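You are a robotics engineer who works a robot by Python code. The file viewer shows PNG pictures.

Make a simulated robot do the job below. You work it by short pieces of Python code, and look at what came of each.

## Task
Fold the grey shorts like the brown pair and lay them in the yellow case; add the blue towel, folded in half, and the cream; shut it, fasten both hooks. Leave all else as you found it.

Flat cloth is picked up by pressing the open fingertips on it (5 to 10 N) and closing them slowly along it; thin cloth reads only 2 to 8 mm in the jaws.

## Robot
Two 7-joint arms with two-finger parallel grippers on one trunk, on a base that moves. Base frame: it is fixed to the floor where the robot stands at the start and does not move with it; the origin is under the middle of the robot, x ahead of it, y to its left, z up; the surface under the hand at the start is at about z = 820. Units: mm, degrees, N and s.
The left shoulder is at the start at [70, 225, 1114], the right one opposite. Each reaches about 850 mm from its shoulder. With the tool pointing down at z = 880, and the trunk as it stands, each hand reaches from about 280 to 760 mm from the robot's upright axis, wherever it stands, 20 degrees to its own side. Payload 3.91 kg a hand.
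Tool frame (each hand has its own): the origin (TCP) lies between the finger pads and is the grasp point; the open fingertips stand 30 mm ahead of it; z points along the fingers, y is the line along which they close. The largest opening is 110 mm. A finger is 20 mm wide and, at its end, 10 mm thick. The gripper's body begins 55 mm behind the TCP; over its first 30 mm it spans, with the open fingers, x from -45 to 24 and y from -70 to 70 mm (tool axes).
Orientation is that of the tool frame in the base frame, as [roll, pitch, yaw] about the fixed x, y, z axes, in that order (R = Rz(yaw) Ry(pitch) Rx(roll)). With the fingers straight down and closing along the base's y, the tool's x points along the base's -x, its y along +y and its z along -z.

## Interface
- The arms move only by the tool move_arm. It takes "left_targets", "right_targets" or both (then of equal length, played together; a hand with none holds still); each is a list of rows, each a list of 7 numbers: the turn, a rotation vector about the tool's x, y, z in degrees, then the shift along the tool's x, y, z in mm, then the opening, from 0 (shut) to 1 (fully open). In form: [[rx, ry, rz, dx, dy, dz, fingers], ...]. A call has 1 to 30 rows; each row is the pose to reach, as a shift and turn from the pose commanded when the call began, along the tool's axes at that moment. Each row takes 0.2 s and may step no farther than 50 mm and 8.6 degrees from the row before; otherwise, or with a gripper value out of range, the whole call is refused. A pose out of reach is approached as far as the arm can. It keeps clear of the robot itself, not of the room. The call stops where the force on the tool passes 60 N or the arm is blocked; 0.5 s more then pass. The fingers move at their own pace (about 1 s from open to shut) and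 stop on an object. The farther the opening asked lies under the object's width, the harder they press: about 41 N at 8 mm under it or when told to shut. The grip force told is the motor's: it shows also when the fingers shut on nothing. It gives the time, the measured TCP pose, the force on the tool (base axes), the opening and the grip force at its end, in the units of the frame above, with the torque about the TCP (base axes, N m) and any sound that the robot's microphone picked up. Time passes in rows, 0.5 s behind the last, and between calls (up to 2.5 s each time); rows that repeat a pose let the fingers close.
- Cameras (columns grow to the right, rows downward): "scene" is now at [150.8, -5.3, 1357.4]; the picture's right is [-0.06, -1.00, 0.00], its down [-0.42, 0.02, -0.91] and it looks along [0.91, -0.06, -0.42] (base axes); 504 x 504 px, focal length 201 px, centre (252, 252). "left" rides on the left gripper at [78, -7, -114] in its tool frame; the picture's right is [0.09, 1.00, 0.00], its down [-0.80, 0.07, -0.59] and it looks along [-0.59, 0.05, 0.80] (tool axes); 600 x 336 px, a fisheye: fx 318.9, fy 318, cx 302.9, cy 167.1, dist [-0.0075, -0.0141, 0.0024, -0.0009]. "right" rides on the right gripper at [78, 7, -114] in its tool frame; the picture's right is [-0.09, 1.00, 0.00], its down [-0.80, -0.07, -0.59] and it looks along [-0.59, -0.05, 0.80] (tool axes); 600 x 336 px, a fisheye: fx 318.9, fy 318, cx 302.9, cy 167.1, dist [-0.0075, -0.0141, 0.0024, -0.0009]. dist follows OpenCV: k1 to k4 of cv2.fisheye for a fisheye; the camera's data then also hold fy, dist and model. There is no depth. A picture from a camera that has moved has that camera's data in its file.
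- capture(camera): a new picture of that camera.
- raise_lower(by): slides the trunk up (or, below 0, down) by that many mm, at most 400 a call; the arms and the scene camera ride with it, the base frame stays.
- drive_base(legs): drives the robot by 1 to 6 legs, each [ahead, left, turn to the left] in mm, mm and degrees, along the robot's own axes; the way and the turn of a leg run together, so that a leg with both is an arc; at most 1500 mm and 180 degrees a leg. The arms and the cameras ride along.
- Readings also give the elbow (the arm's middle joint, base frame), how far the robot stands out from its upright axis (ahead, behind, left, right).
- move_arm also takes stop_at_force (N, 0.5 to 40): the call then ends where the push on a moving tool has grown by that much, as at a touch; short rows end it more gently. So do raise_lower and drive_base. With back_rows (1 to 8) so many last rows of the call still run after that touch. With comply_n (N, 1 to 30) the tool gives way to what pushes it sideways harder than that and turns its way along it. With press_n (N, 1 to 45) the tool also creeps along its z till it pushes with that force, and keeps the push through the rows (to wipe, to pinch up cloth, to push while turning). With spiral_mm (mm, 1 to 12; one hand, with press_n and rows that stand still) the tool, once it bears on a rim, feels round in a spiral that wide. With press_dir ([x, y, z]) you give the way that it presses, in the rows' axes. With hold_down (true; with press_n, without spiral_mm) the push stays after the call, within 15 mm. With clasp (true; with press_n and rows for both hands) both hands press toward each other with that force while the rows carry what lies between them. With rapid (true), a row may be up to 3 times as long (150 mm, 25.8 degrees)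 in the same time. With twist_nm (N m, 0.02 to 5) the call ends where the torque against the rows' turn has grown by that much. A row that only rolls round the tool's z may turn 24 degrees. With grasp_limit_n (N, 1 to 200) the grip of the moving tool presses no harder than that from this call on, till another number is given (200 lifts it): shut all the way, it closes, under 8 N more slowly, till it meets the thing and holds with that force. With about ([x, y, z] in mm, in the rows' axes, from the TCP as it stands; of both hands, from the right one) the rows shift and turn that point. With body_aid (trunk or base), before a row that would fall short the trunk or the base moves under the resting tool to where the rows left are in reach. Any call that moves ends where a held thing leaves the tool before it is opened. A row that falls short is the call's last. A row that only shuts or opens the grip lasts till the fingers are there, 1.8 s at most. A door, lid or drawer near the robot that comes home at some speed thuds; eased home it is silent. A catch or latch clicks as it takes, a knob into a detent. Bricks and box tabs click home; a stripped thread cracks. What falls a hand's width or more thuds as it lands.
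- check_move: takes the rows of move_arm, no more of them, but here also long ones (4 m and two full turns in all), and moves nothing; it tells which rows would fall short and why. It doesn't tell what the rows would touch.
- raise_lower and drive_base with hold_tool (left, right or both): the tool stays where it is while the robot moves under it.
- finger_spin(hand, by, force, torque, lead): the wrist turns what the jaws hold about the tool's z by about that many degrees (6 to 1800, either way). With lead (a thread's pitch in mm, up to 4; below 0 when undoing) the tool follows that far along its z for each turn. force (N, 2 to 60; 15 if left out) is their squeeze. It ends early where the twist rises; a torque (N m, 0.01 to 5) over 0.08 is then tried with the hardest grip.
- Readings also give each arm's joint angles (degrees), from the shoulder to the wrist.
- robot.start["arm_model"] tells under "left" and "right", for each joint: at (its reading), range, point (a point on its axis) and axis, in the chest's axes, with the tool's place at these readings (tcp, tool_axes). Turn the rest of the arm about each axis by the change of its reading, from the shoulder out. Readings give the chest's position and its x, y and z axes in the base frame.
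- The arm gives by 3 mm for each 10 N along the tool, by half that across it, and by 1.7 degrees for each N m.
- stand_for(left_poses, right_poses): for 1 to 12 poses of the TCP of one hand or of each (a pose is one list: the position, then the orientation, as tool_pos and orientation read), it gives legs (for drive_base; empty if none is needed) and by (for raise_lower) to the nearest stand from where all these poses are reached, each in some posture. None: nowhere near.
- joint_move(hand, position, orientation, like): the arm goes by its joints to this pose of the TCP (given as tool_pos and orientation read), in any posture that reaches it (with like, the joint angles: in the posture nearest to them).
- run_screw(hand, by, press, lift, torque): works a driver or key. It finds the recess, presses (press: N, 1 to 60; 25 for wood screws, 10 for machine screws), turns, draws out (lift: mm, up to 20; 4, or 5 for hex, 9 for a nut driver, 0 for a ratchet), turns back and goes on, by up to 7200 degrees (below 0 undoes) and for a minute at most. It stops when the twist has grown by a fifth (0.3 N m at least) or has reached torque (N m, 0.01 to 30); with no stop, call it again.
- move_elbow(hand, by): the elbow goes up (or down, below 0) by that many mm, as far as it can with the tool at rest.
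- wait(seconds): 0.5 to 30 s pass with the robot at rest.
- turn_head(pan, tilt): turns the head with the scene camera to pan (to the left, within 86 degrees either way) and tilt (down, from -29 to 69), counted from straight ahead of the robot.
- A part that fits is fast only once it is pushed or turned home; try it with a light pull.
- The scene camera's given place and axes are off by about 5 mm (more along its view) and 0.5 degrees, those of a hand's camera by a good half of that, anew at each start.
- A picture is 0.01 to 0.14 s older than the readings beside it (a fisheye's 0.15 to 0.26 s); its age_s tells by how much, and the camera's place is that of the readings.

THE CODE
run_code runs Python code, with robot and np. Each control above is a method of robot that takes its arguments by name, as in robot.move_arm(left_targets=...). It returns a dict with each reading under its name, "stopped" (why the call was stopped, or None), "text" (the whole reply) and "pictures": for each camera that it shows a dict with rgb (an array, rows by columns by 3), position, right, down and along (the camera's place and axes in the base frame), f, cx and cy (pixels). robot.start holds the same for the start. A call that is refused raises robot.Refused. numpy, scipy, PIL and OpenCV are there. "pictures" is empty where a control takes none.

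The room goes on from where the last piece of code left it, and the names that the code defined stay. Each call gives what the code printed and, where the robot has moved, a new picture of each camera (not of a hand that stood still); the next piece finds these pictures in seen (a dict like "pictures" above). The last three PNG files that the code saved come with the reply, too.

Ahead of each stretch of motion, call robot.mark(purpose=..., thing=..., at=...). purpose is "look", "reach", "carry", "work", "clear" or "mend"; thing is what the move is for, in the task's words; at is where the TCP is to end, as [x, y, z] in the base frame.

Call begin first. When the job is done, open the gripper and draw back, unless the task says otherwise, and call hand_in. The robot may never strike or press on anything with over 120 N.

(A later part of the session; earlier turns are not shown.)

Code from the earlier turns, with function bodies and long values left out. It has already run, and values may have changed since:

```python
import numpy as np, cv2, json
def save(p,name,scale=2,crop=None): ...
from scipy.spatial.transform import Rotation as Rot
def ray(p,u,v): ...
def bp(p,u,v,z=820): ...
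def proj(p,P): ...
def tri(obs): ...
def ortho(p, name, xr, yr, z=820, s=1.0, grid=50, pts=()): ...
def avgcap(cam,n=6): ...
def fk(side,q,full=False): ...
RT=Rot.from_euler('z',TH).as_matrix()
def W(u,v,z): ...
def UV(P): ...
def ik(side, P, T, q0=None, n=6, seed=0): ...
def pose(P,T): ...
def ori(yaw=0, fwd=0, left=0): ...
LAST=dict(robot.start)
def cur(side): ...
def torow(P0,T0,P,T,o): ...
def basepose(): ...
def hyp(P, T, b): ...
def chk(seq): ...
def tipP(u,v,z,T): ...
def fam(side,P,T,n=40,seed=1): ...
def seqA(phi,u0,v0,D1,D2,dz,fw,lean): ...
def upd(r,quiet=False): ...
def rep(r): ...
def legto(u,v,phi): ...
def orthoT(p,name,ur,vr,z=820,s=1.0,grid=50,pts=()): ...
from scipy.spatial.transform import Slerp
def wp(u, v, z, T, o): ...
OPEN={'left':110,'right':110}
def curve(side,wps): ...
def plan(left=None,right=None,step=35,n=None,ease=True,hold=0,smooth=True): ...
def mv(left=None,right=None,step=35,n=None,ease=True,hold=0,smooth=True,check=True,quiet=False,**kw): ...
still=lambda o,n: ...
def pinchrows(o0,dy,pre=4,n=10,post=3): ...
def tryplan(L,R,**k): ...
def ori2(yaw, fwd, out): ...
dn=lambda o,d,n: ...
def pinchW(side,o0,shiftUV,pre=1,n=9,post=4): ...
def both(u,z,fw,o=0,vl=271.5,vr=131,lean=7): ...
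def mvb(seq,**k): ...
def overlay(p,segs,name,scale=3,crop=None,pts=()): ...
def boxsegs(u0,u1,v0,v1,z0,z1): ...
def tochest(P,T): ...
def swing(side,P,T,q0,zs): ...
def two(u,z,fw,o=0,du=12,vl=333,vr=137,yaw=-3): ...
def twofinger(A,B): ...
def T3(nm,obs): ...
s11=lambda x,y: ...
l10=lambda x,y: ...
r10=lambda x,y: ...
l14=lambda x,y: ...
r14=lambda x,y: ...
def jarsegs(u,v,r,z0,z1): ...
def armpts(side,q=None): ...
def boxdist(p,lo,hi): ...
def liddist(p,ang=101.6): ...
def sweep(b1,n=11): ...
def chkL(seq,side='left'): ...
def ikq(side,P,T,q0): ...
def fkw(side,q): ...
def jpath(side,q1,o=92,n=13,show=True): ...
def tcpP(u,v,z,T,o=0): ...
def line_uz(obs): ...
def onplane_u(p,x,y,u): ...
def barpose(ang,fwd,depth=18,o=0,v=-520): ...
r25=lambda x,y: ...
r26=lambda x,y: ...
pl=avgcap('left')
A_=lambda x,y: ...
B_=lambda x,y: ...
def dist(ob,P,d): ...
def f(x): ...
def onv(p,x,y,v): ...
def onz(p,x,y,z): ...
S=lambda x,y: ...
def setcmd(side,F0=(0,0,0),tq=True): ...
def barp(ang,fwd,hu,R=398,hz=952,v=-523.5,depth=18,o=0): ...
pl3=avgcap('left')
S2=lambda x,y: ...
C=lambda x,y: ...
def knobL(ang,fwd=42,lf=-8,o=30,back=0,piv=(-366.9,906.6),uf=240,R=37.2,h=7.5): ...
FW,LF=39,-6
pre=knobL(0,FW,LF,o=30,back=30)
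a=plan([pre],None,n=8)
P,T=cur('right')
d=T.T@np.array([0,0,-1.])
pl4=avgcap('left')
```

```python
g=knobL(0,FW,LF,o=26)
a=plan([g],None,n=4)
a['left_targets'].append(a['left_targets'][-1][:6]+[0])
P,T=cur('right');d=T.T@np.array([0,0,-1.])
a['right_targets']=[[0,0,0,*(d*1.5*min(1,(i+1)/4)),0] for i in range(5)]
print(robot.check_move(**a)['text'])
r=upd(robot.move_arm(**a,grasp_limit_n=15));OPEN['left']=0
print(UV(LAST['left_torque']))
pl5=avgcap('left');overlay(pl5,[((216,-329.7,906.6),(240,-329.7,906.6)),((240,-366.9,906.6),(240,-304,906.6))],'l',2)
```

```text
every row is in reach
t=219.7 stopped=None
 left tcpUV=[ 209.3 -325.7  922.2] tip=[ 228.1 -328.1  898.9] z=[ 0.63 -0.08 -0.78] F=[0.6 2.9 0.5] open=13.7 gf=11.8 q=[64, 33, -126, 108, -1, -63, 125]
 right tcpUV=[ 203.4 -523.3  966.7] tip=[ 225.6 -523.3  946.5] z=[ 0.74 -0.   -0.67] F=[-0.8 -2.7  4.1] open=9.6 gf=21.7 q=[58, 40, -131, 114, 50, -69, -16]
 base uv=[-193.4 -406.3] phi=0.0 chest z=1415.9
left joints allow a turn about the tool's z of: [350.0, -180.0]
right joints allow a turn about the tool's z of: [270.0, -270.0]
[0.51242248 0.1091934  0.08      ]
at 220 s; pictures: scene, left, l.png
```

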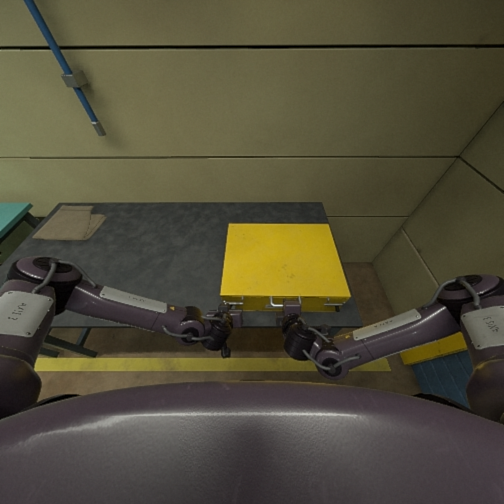

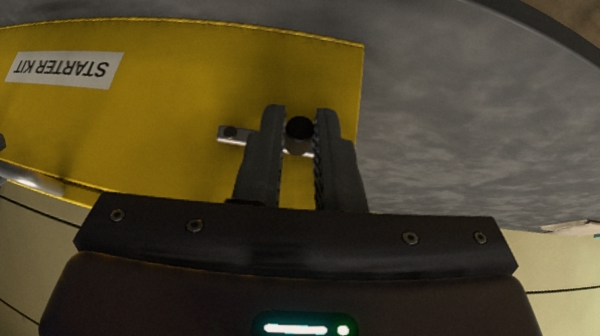

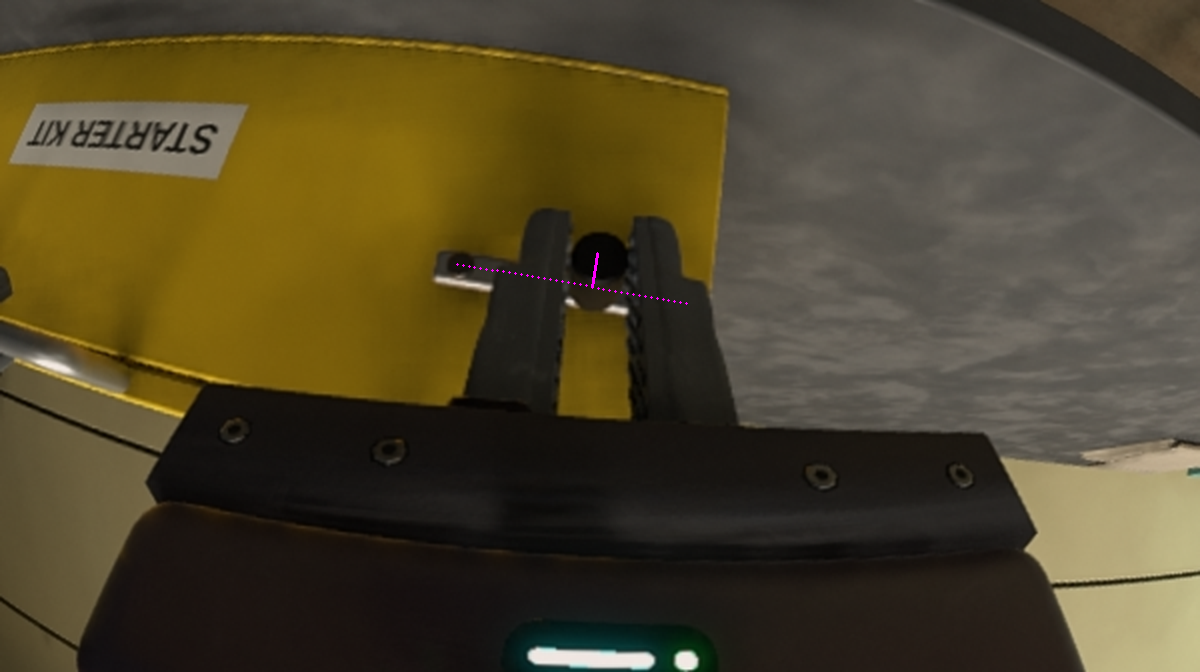

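```python
P,T=cur('left');Rk=37.2
def arcrows(T,angs,sgn,Rk=37.2,a0=0):
    rows=[]
    for a_ in angs:
        a=np.radians(a_);b=np.radians(a0)
        d=RT@np.array([0,sgn*Rk*(np.cos(a)-np.cos(b)),Rk*(np.sin(a)-np.sin(b))])
        rows.append([0,0,0,*(T.T@d),0])
    return rows
rows=arcrows(T,[6,16,28,40,52,63,73,81,87],+1)
robot.mark(purpose='work',thing='left hook',at=(P+RT@np.array([0,-Rk,Rk])).round().tolist())
r=upd(robot.move_arm(left_targets=rows,stop_at_force=18))
print(UV(LAST['left_torque']))
pl6=avgcap('left');save(pl6,'l',2);ps5=avgcap('scene');save(ps5,'a',6,(200,250,370,350))
```

```text
t=222.4 stopped=None
 left tcpUV=[ 209.  -360.4  960.2] tip=[ 227.8 -362.7  936.9] z=[ 0.63 -0.08 -0.78] F=[-2.5  6.   1.1] open=14.1 gf=13.5 q=[59, 34, -113, 111, -15, -68, 126]
 right tcpUV=[ 203.4 -523.3  966.7] tip=[ 225.6 -523.4  946.5] z=[ 0.74 -0.   -0.67] F=[-1.  -2.4  4.2] open=9.6 gf=21.7 q=[58, 39, -131, 114, 51, -69, -17]
 base uv=[-193.4 -406.4] phi=0.0 chest z=1415.8
left joints allow a turn about the tool's z of: [360.0, -180.0]
[ 0.26773245 -0.18766816 -0.22      ]
at 222 s; pictures: scene, left, l.png, a.png
```

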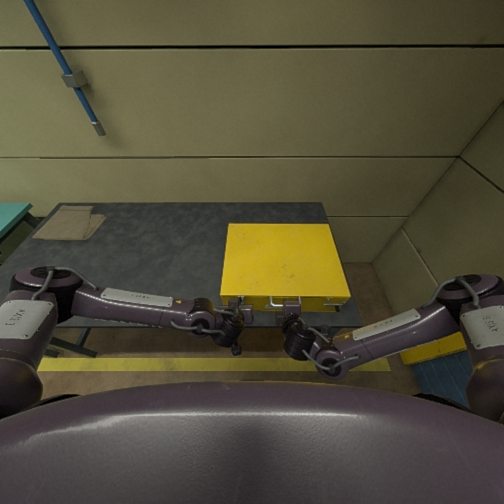

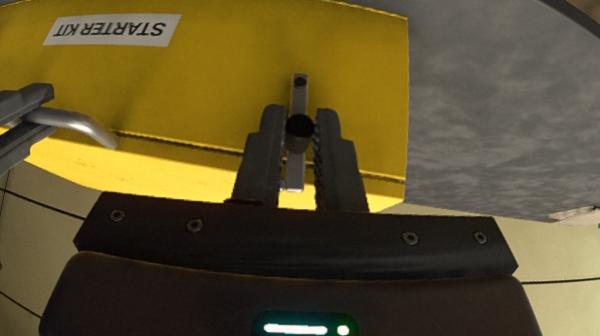

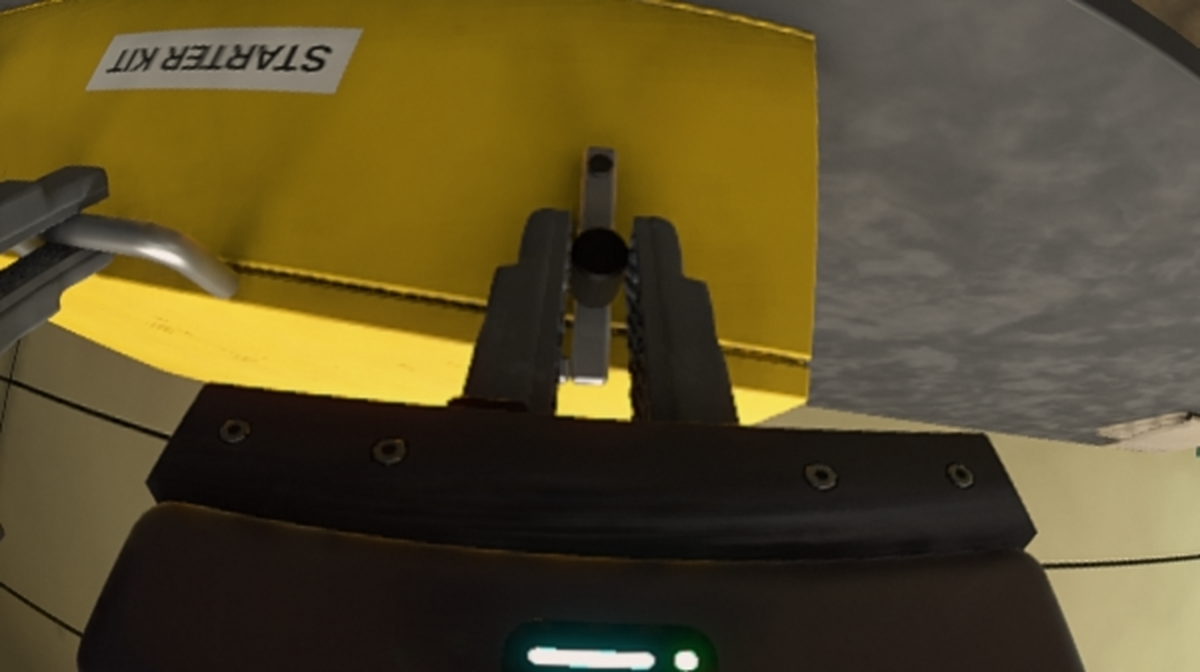

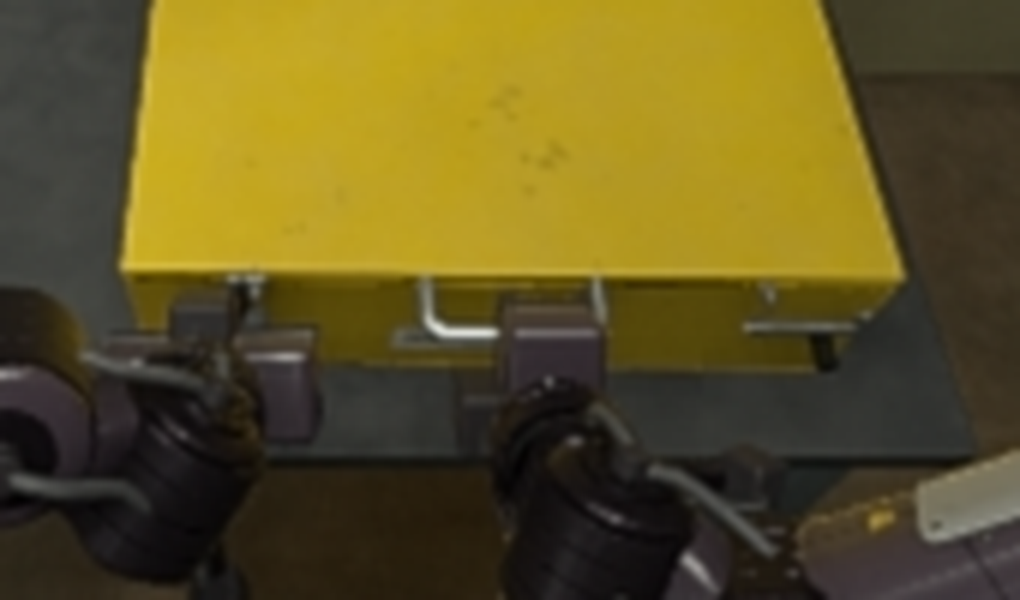

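```python
save(pl6,'a',7,(240,60,370,215))
C=lambda x,y:(240+x/7-.5,60+y/7-.5)
pv=onplane_u(pl6,299.7,81,239);top=onplane_u(pl6,294.7,188.5,240);print(pv,top,np.degrees(np.arctan2(top[2]-pv[2],top[1]-pv[1])))
print('rim',onplane_u(pl6,130,135,249.5),onplane_u(pl6,400,179,250.5))
```

```text
[ 239.  -368.4  906.5] [ 240.  -361.1  968.9] 83.32745818944855
rim [ 249.5 -466.8  952.3] [ 250.5 -301.1  951.5]
at 222 s; pictures: a.png
```

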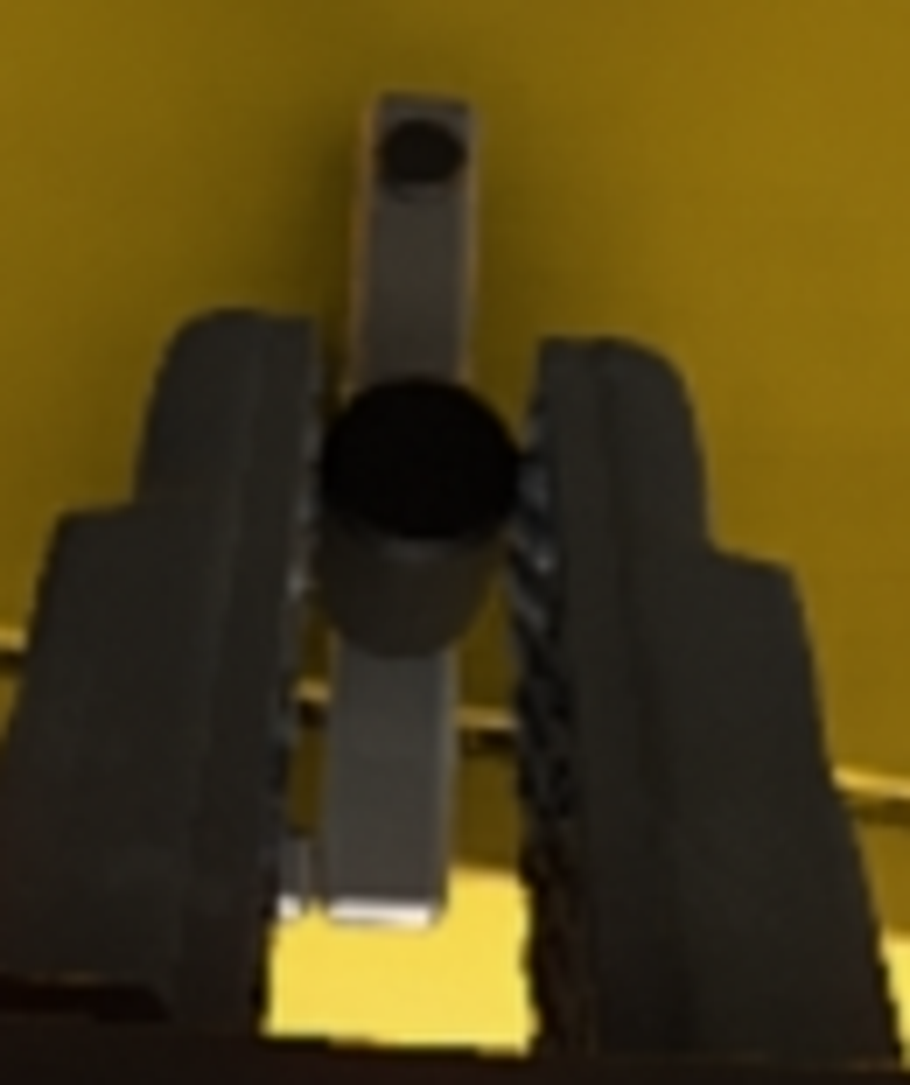

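```python
P,T=cur('left')
rows=[[0,0,0,*(T.T@RT@np.array([0,-k,0.])),0] for k in(1.5,3,4.5,6,7.5,9)]
r=upd(robot.move_arm(left_targets=rows,stop_at_force=9))
print(UV(LAST['left_torque']))
pl7=avgcap('left');save(pl7,'a',7,(240,60,370,215));save(pl7,'l',2)
```

```text
t=224.3 stopped=stopped in row 6 (left hand): the force on the tool changed by as much as was asked; the commanded pose now lies on the row's line, as far along as the tool got
 left tcpUV=[ 208.9 -363.   959.7] tip=[ 227.6 -365.3  936.4] z=[ 0.63 -0.08 -0.78] F=[-2.4  4.5  3.1] open=13.7 gf=12.0 q=[59, 33, -112, 111, -15, -69, 126]
 right tcpUV=[ 203.3 -523.7  968.4] tip=[ 225.4 -523.7  948.1] z=[ 0.74 -0.   -0.68] F=[ 2.7  0.9 -6.7] open=9.6 gf=21.4 q=[58, 40, -132, 114, 51, -69, -17]
 base uv=[-193.4 -406.4] phi=0.0 chest z=1415.7
left joints allow a turn about the tool's z of: [360.0, -180.0]
stopped in row 6 (left hand): the force on the tool changed by as much as was asked; the commanded pose now lies on the row's line, as far along as the tool got
[ 0.02938726 -0.00603234 -0.09      ]
at 224 s; pictures: scene, a.png, l.png
```

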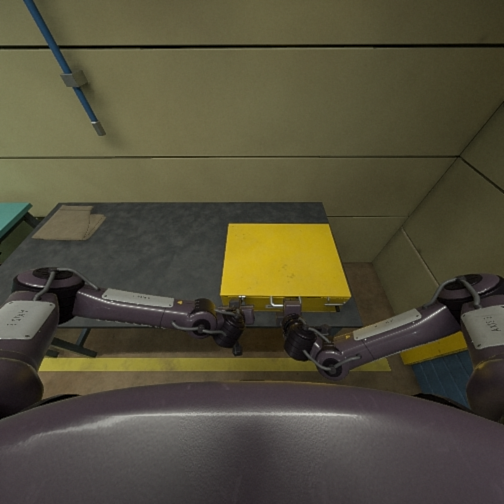

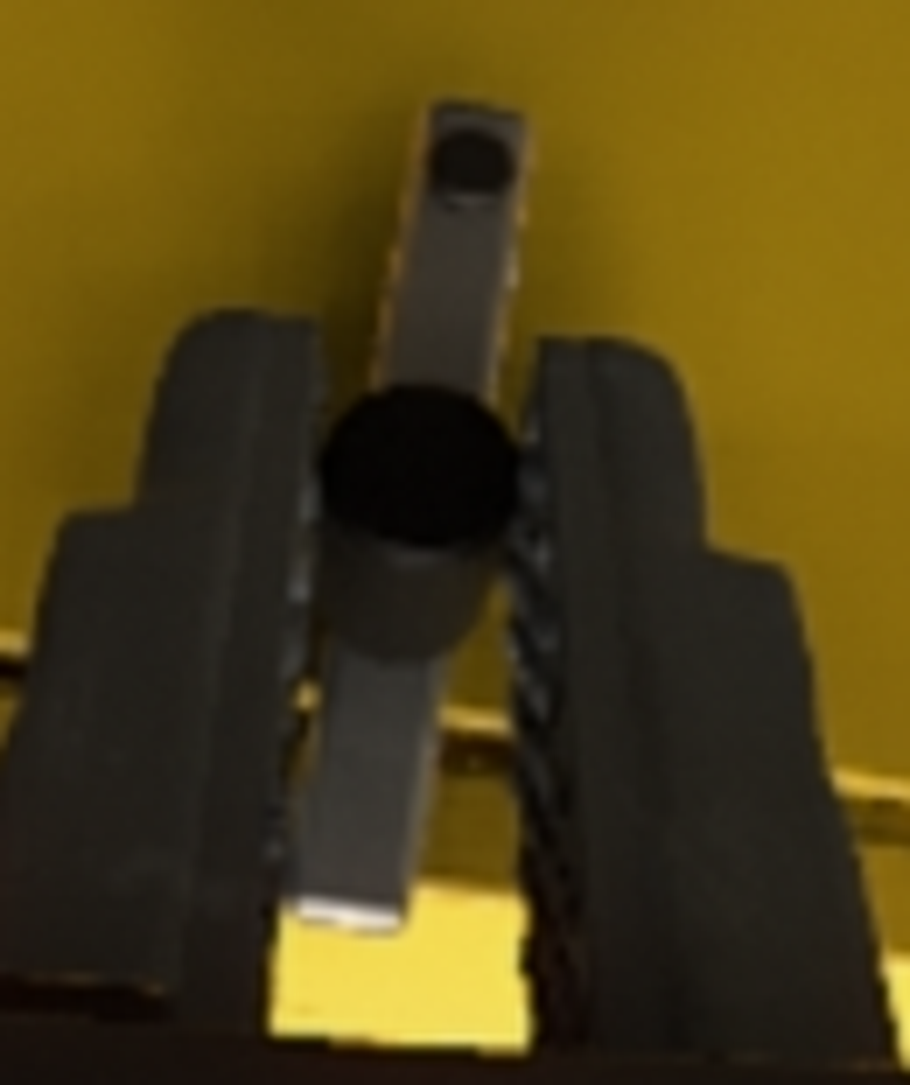

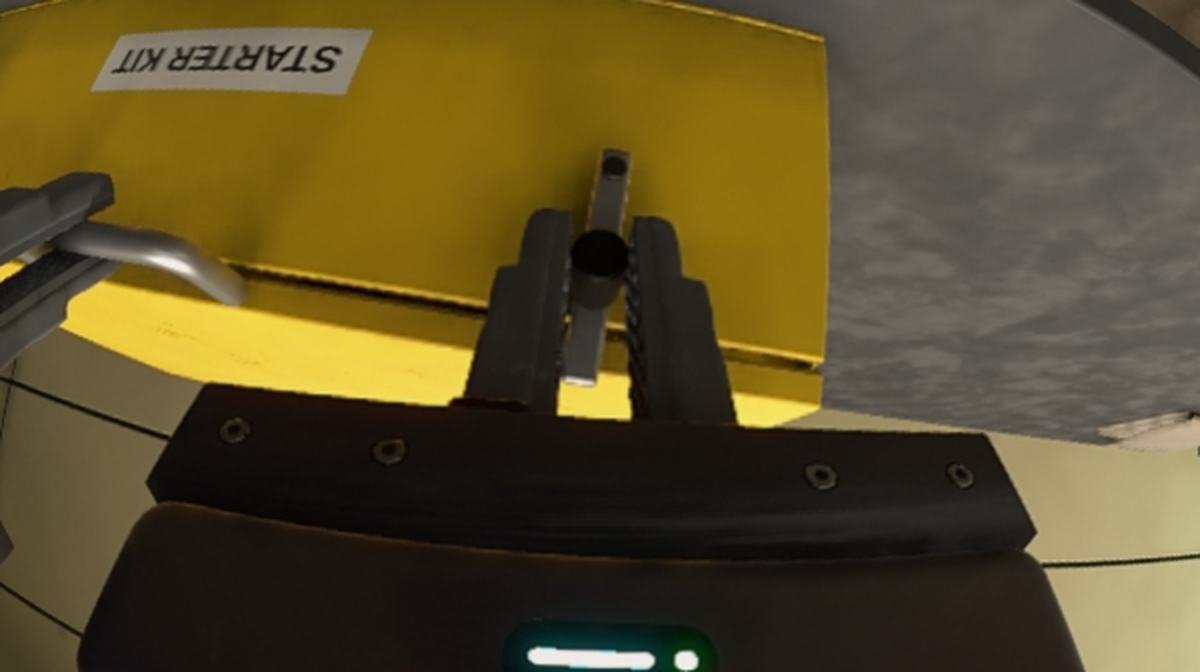

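```python
pv=onplane_u(pl7,*C(470,163),239);top=onplane_u(pl7,*C(353,905),240);print(pv,top,np.degrees(np.arctan2(top[2]-pv[2],top[1]-pv[1])))
pv=onplane_u(pl6,*C(420,153),239);top=onplane_u(pl6,*C(385,903),240);print(pv,top,np.degrees(np.arctan2(top[2]-pv[2],top[1]-pv[1])))
print('rim',onplane_u(pl7,135,135,249.5),onplane_u(pl7,405,179,250.5))
print('side edge',onplane_u(pl7,412.5,22,250.5),onplane_u(pl7,412,179,250.5))
ps6=avgcap('scene');save(ps6,'a',8,(210,270,360,340));pr7=avgcap('right');save(pr7,'r',2)
```

```text
[ 239.  -366.9  906.4] [ 240.  -366.3  969. ] 89.45085598943436
[ 239.  -368.5  906.8] [ 240.  -361.2  968.9] 83.2955164370666
rim [ 249.5 -466.   951. ] [ 250.5 -300.6  950.5]
side edge [ 250.5 -296.5  827.2] [ 250.5 -296.1  949.8]
at 224 s; pictures: a.png, r.png
```

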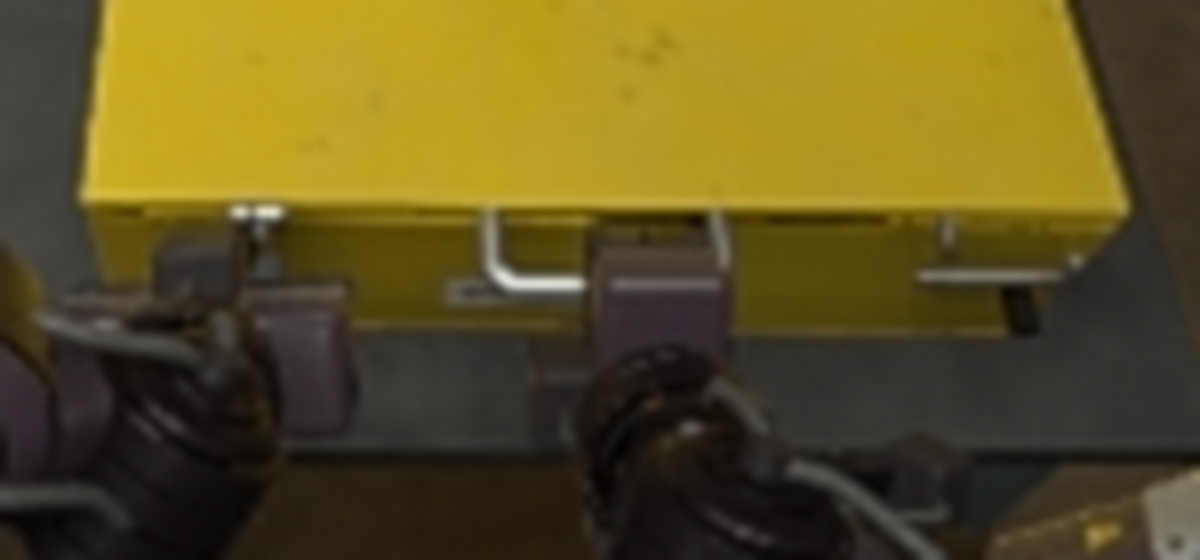

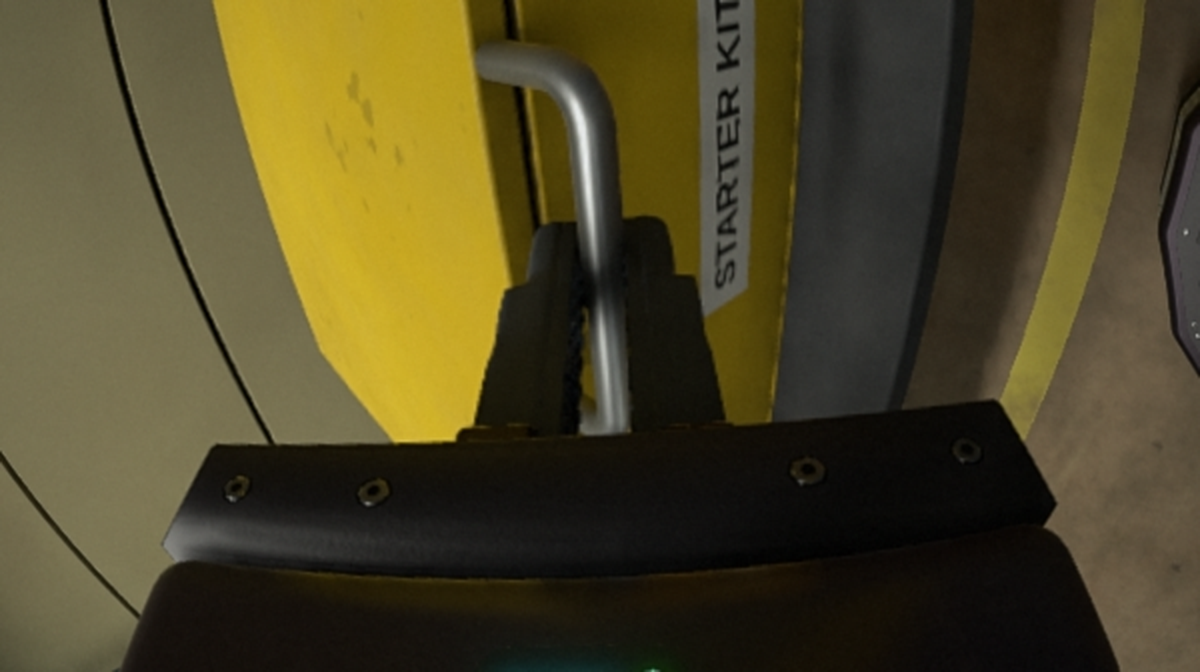

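```python
def knobR(ang,fwd=39,lf=6,o=30,back=0,piv=(-685.6,906.6),uf=237.5,R=37.2,h=7.5,yaw=0):
    a=np.radians(ang);T=ori(yaw,fwd,lf)
    K=W(uf-11.4,piv[0]-R*np.cos(a),piv[1]+R*np.sin(a))
    dn=RT@Rot.from_euler('x',lf,degrees=True).as_matrix()@np.array([0,0,-1.])
    tip=K+h*dn-back*T[:,2]
    return (tip-30*T[:,2],T,o)
P0,T0=cur('right')
out=(P0-38*T0[:,2],T0,27)
for fwd,lf in[(39,6),(39,0),(45,0),(35,0)]:
    q=np.array(LAST['right_joint angles']);print(fwd,lf)
    P1,T1,_=knobR(0,fwd,lf,back=32)
    for t in(0,.25,.5,.75,1):
        T=Slerp([0,1],Rot.from_matrix([T0,T1]))(t).as_matrix();q,e=ikq('right',out[0]*(1-t)+P1*t,T,q);print('  ',t,q.round(),round(e,1),UV(armpts('right',q)[1]).round())
    for a in(0,45,92):
        P,T,_=knobR(a,fwd,lf);q,e=ikq('right',P,T,q);print('  a',a,q.round(),round(e,1),UV(P+30*T[:,2]).round(1))
    print(tryplan(None,[out,knobR(0,fwd,lf,back=32),knobR(0,fwd,lf),knobR(45,fwd,lf),knobR(92,fwd,lf)],step=30))
```

```text
39 6
   0 [  65.   33. -144.  120.   71.  -75.  -26.] 0.0 [ 106. -783. 1293.]
   0.25 [  58.   52. -132.  122.   50.  -63.    3.] 0.0 [  38. -857. 1302.]
   0.5 [  56.   65. -126.  123.   32.  -53.   35.] 0.0 [ -11. -895. 1329.]
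   0.75 [  56.   75. -123.  120.   21.  -41.   64.] 0.0 [ -47. -914. 1354.]
   1 [  56.   81. -121.  115.   16.  -29.   90.] 0.0 [ -72. -922. 1371.]
  a 0 [  55.   74. -120.  108.   15.  -28.   93.] 0.0 [ 226.1 -722.   899.1]
  a 45 [  57.   78. -119.  114.   12.  -31.   93.] 0.0 [ 226.1 -711.1  925.4]
  a 92 [  58.   76. -118.  117.   11.  -36.   93.] 0.0 [ 226.1 -683.5  936.3]
(24, 'every row is in reach')
39 0
   0 [  65.   33. -144.  120.   71.  -75.  -26.] 0.0 [ 106. -783. 1293.]
   0.25 [  59.   50. -134.  122.   55.  -65.   -1.] 0.0 [  46. -849. 1298.]
   0.5 [  55.   63. -126.  122.   38.  -56.   29.] 0.0 [  -4. -889. 1320.]
   0.75 [  54.   72. -122.  120.   25.  -47.   59.] 0.0 [ -39. -909. 1344.]
   1 [  54.   79. -119.  116.   16.  -37.   86.] 0.0 [ -64. -920. 1364.]
  a 0 [  54.   73. -118.  110.   15.  -36.   89.] 0.0 [ 226.1 -722.8  899.1]
  a 45 [  56.   76. -117.  115.   12.  -38.   89.] 0.0 [ 226.1 -711.9  925.4]
  a 92 [  56.   74. -116.  118.   11.  -43.   89.] 0.0 [ 226.1 -684.3  936.3]
(23, 'every row is in reach')
45 0
   0 [  65.   33. -144.  120.   71.  -75.  -26.] 0.0 [ 106. -783. 1293.]
   0.25 [  60.   48. -138.  121.   60.  -64.   -2.] 0.0 [  54. -843. 1298.]
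   0.5 [  58.   60. -134.  120.   49.  -54.   26.] 0.0 [  10. -881. 1317.]
   0.75 [  57.   69. -131.  118.   40.  -45.   53.] 0.0 [ -25. -903. 1337.]
   1 [  56.   75. -129.  114.   34.  -36.   79.] 0.0 [ -51. -915. 1353.]
  a 0 [  55.   70. -127.  108.   31.  -35.   84.] 0.0 [ 226.1 -722.8  899.1]
  a 45 [  58.   73. -127.  113.   29.  -38.   82.] 0.0 [ 226.1 -711.9  925.4]
  a 92 [  58.   71. -126.  116.   30.  -43.   81.] 0.0 [ 226.1 -684.3  936.3]
(23, 'every row is in reach')
35 0
   0 [  65.   33. -144.  120.   71.  -75.  -26.] 0.0 [ 106. -783. 1293.]
   0.25 [  57.   51. -131.  122.   52.  -66.   -0.] 0.0 [  39. -854. 1296.]
   0.5 [  52.   65. -120.  123.   30.  -58.   33.] 0.0 [ -13. -893. 1320.]
   0.75 [  52.   74. -114.  121.   14.  -48.   64.] 0.0 [ -46. -912. 1346.]
   1 [  52.   80. -111.  117.    5.  -37.   91.] 0.0 [ -69. -921. 1366.]
  a 0 [  51.   74. -111.  110.    5.  -35.   93.] 0.0 [ 226.1 -722.8  899.1]
  a 45 [  53.   77. -109.  115.    1.  -38.   94.] 0.0 [ 226.1 -711.9  925.4]
  a 92 [  54.   75. -109.  118.   -1.  -43.   96.] 0.0 [ 226.1 -684.3  936.3]
(23, 'every row is in reach')
at 224 s; pictures: scene
```

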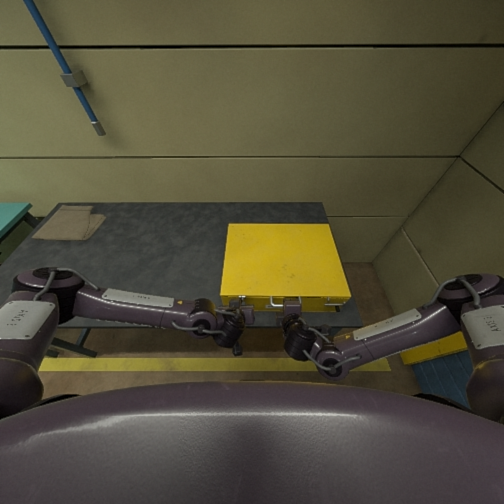

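```python
P0,T0=cur('right')
robot.mark(purpose='clear',thing='handle of the yellow case lid',at=(P0-40*T0[:,2]).round().tolist())
r=upd(robot.move_arm(right_targets=[[0,0,0,0,0,0,25/110]]),True);OPEN['right']=25
print(LAST['right_opening'],LAST['right_wrist_force'],LAST['left_wrist_force'])
P0,T0=cur('right')
FWR,LFR=42,0
pre=knobR(0,FWR,LFR,o=30,back=31)
Tm=Slerp([0,1],Rot.from_matrix([T0,pre[1]]))(0.5).as_matrix()
seq=[(P0-40*T0[:,2],T0,25),wp(186,-620,960,Tm,28),pre]
robot.mark(purpose='reach',thing='right hook',at=knobR(0,FWR,LFR)[0].round().tolist())
if LAST['right_opening']>20:
    r=mv(right=seq,step=35)
pr8=avgcap('right');overlay(pr8,[((213.5,-722.8,906.6),(237.5,-722.8,906.6)),((237.5,-685.6,906.6),(237.5,-748.6,906.6))],'r',2)
```

```text
24.8 [-0.3, -1.0, -0.4] [-3.6, 2.9, 2.9]
t=231.2 stopped=None
 left tcpUV=[ 208.3 -363.7  959.7] tip=[ 227.1 -366.   936.4] z=[ 0.63 -0.08 -0.78] F=[-3.6  5.1  2.9] open=13.7 gf=12.6 q=[59, 33, -112, 111, -15, -69, 126]
 right tcpUV=[ 187.5 -722.7  941.1] tip=[ 207.7 -722.6  918.9] z=[ 0.67  0.   -0.74] F=[-1.4  0.3 -0.9] open=30.7 gf=0.0 q=[38, 78, -105, 115, 24, -35, 79]
 base uv=[-193.4 -406.3] phi=0.0 chest z=1415.8
right joints allow a turn about the tool's z of: [90.0, -260.0]
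at 231 s; pictures: scene, right, r.png
```

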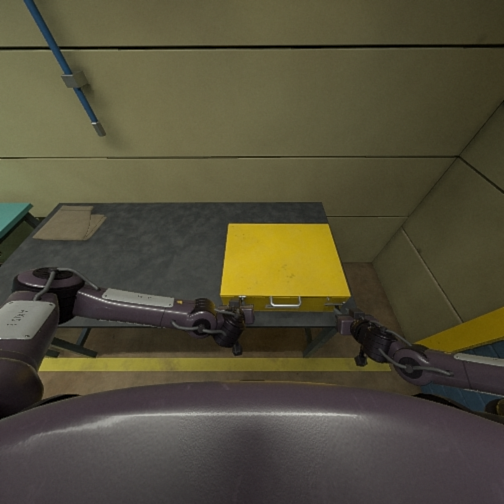

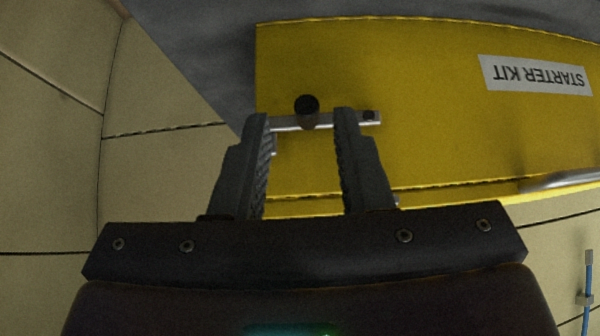

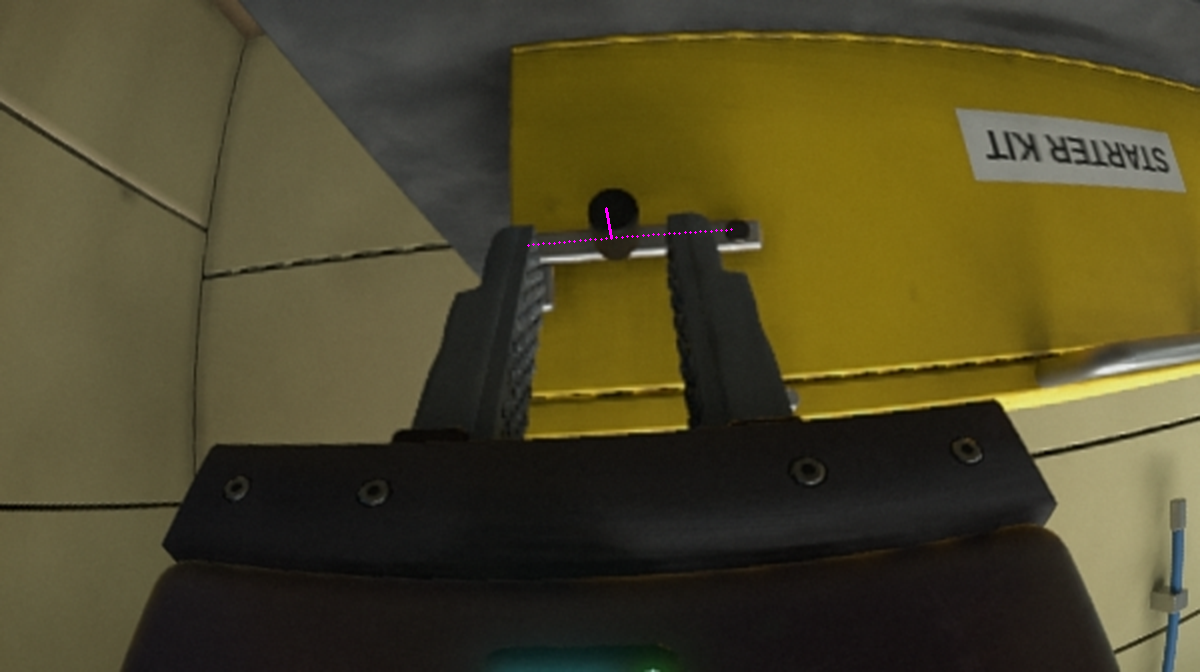

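```python
print('bottom edge',onz(pr8,256,23,820),onz(pr8,400,16,820),' left cam',onz(pl4,360,34.5,820),onz(pl4,200,11,820))
for uf in(235,237.5,240):
    print(uf,'pivot',onplane_u(pr8,369.3,115,uf-1),'knob',onplane_u(pr8,306.5,104,uf-24),'edge',onplane_u(pr8,256,80,uf+10),'rim',onplane_u(pr8,300,196.5,uf+10))
print('left: pivot',onplane_u(pl4,242.3,106.5,239),'knob',onplane_u(pl4,304,101.5,216),'edge',onplane_u(pl4,357.5,80,250),'rim',onplane_u(pl4,300,190,250))
```

```text
bottom edge [ 248.7 -755.5  820. ] [ 251.  -644.1  820. ]  left cam [ 255.  -296.6  820. ] [ 253.1 -426.5  820. ]
235 pivot [ 234.  -684.   908.2] knob [ 211.  -720.8  907.7] edge [ 245.  -754.7  872.4] rim [ 245.  -729.6  953.1]
237.5 pivot [ 236.5 -683.5  907.3] knob [ 213.5 -720.9  906.7] edge [ 247.5 -755.2  871.1] rim [ 247.5 -729.7  952.9]
240 pivot [ 239.  -683.1  906.4] knob [ 216.  -720.9  905.6] edge [ 250.  -755.7  869.8] rim [ 250.  -729.9  952.6]
left: pivot [ 239.  -367.1  906.1] knob [ 216.  -329.7  907.2] edge [ 250. -296.  866.] rim [ 250.  -323.   949.4]
at 231 s; pictures: none, as the robot has not moved
```

```python
g=knobR(0,FWR,LFR,o=26,piv=(-683.6,907.0),uf=236.5)
a=plan(None,[g],n=4)
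a['right_targets'].append(a['right_targets'][-1][:6]+[0])
print(robot.check_move(**a)['text'])
r=upd(robot.move_arm(**a,grasp_limit_n=15));OPEN['right']=0
print(UV(LAST['right_torque']))
pr9=avgcap('right');overlay(pr9,[((212.5,-720.8,907),(236.5,-720.8,907)),((236.5,-683.6,907),(236.5,-746.6,907))],'r',2)
```

```text
every row is in reach
t=234.2 stopped=None
 left tcpUV=[ 208.3 -363.7  959.7] tip=[ 227.1 -366.   936.4] z=[ 0.63 -0.08 -0.78] F=[-3.7  4.8  2.5] open=13.7 gf=12.6 q=[59, 33, -112, 111, -15, -69, 126]
 right tcpUV=[ 205.  -720.1  921.7] tip=[ 224.9 -720.1  899.3] z=[ 0.66 -0.   -0.75] F=[0.4 0.1 0.4] open=13.7 gf=12.1 q=[41, 74, -107, 110, 21, -35, 83]
 base uv=[-193.4 -406.3] phi=0.0 chest z=1415.1
right joints allow a turn about the tool's z of: [90.0, -260.0]
[0.06480685 0.01732258 0.08      ]
at 234 s; pictures: scene, right, r.png
```

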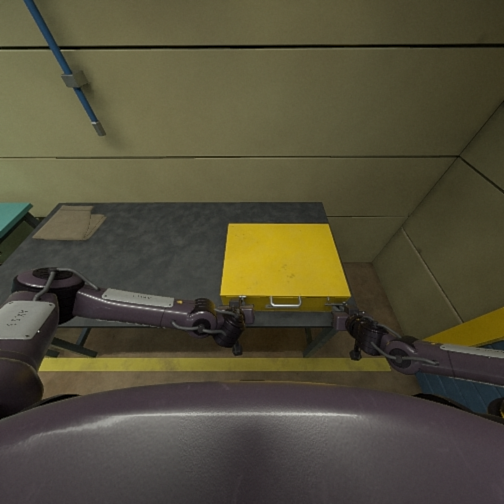

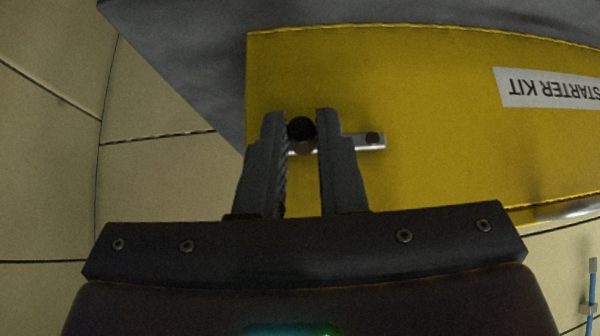

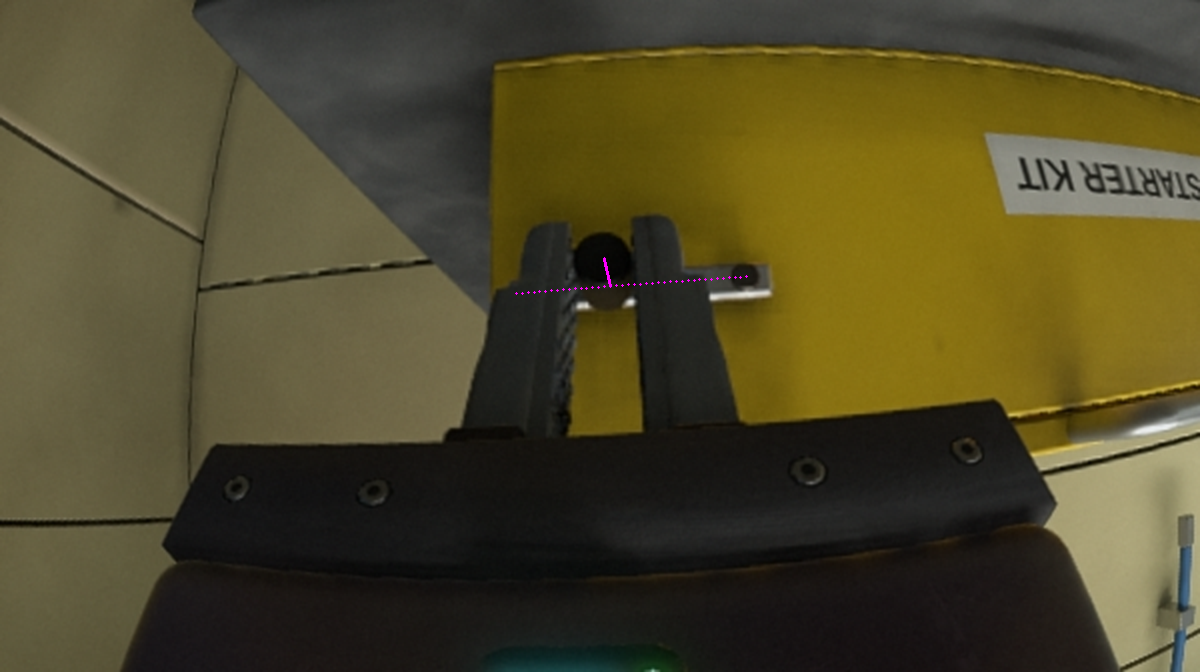

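```python
P,T=cur('right')
rows=arcrows(T,[6,16,28,40,52,63,73,81,87,91,94,96],-1)
robot.mark(purpose='work',thing='right hook',at=(P+RT@np.array([0,Rk,Rk])).round().tolist())
r=upd(robot.move_arm(right_targets=rows,stop_at_force=15))
print(UV(LAST['right_torque']))
pr10=avgcap('right');save(pr10,'a',7,(240,60,370,215));save(pr10,'r',2);pl8=avgcap('left');save(pl8,'l',2)
```

```text
t=237.5 stopped=None
 left tcpUV=[ 208.3 -363.8  959.6] tip=[ 227.1 -366.   936.3] z=[ 0.63 -0.07 -0.78] F=[-3.2  6.4  2.6] open=13.7 gf=12.6 q=[58, 33, -112, 111, -15, -69, 126]
 right tcpUV=[ 205.5 -682.8  961.5] tip=[ 225.6 -683.1  939.2] z=[ 0.67 -0.01 -0.74] F=[-0.4 -5.9  3.6] open=13.7 gf=12.7 q=[42, 74, -104, 119, 20, -44, 80]
 base uv=[-193.4 -406.3] phi=0.0 chest z=1415.2
right joints allow a turn about the tool's z of: [90.0, -260.0]
[-0.21128122 -0.28330239 -0.12      ]
at 238 s; pictures: scene, right, a.png, r.png, l.png
```

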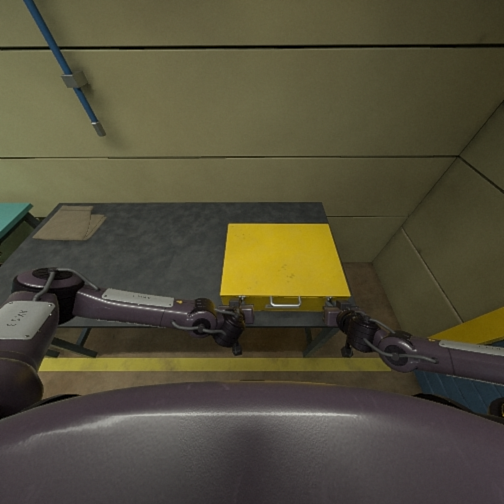

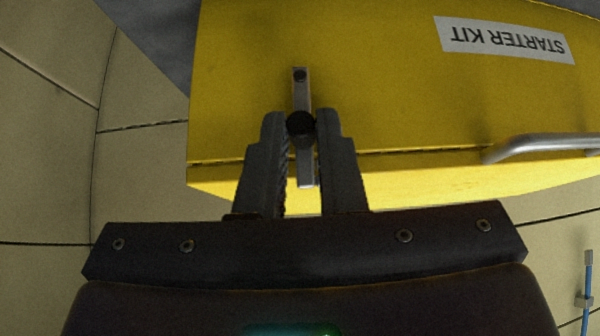

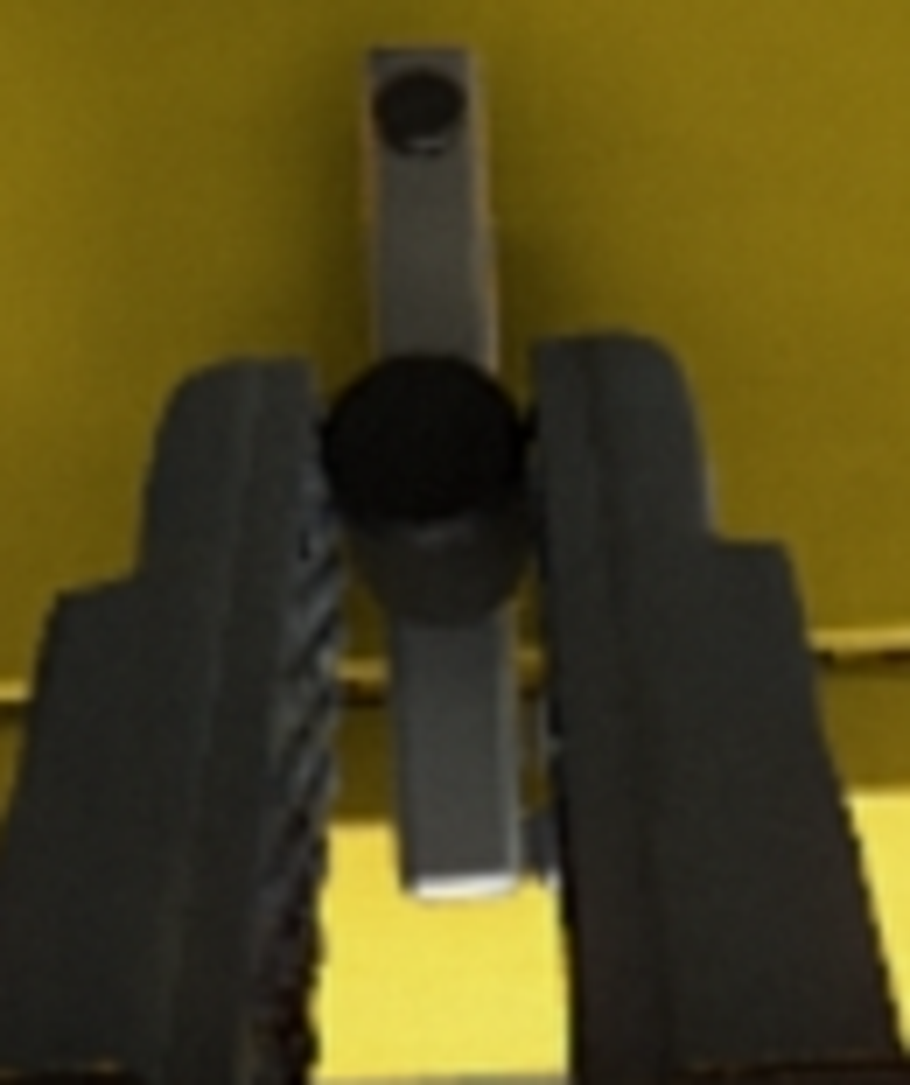

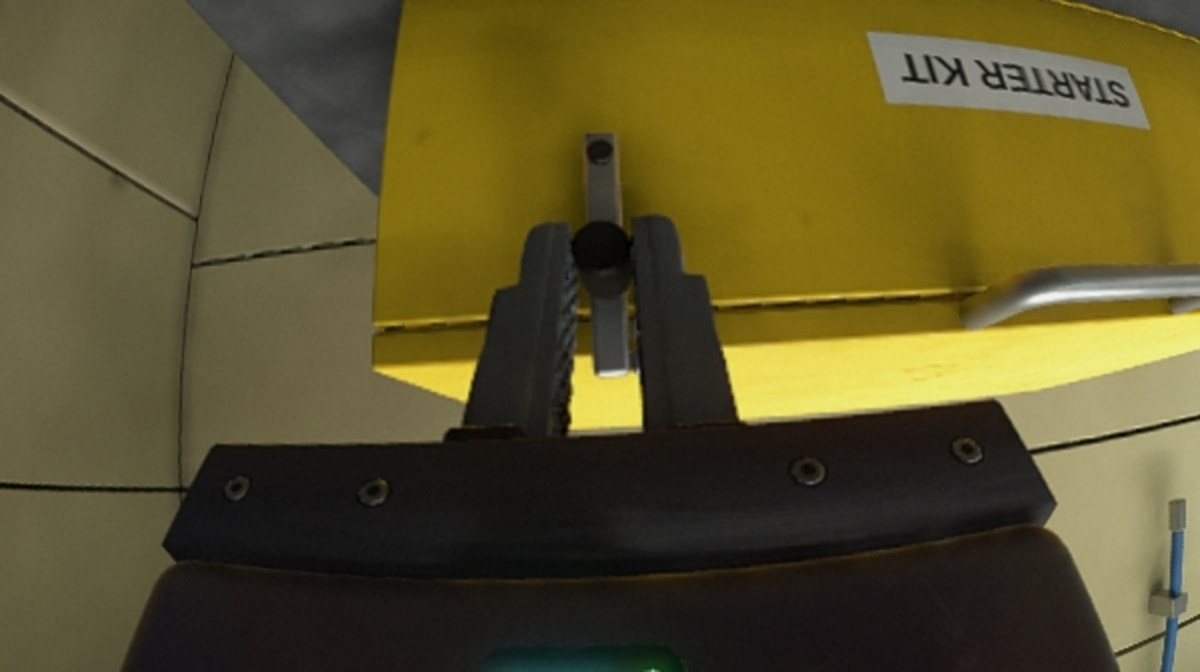

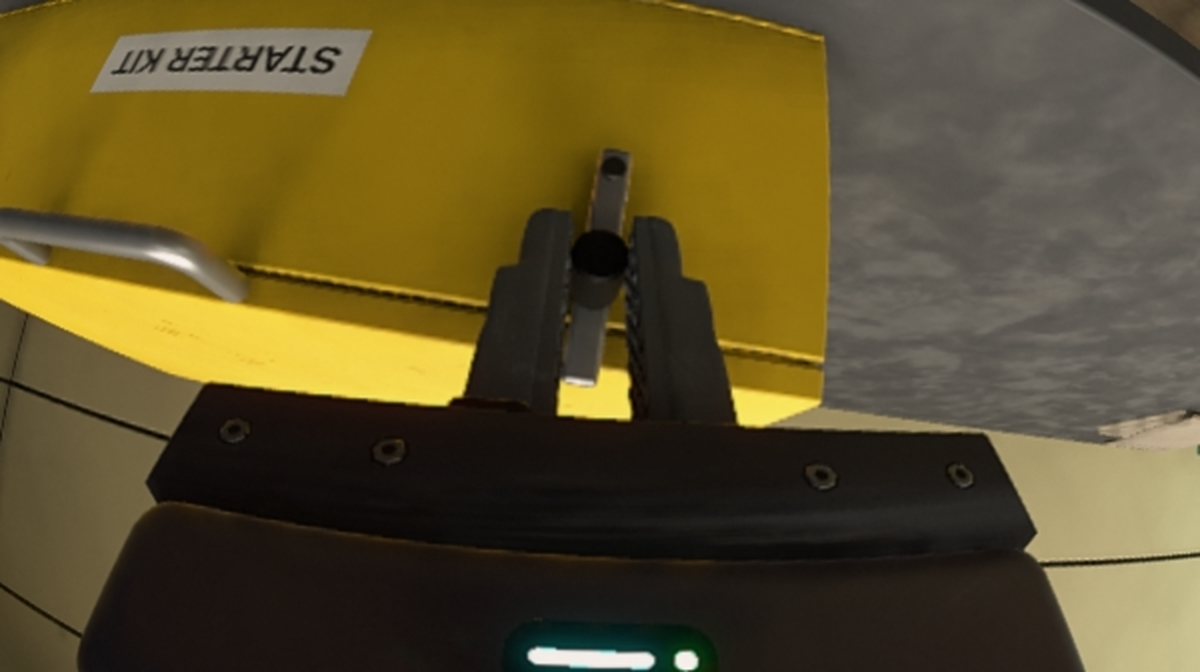

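```python
pv=onplane_u(pr10,*C(419,105),235.5);top=onplane_u(pr10,*C(462,878),236.5);print(pv,top,np.degrees(np.arctan2(top[2]-pv[2],-(top[1]-pv[1]))))
e1=onplane_u(pr10,200,5,246.5);e2=onplane_u(pr10,186.3,160,246.5);print(e1,e2,np.degrees(np.arctan2(e2[2]-e1[2],-(e2[1]-e1[1]))))
print('rim',onplane_u(pr10,190,163.5,246.5),onplane_u(pr10,470,147.5,247))
save(pl8,'b',7,(240,60,370,215))
```

```text
[ 235.5 -684.8  906.2] [ 236.5 -684.8  970.3] 90.0
[ 246.5 -757.4  828.7] [ 246.5 -757.2  949.5] 90.09486047543352
rim [ 246.5 -754.6  951.8] [ 247.  -584.4  953.2]
at 238 s; pictures: b.png
```

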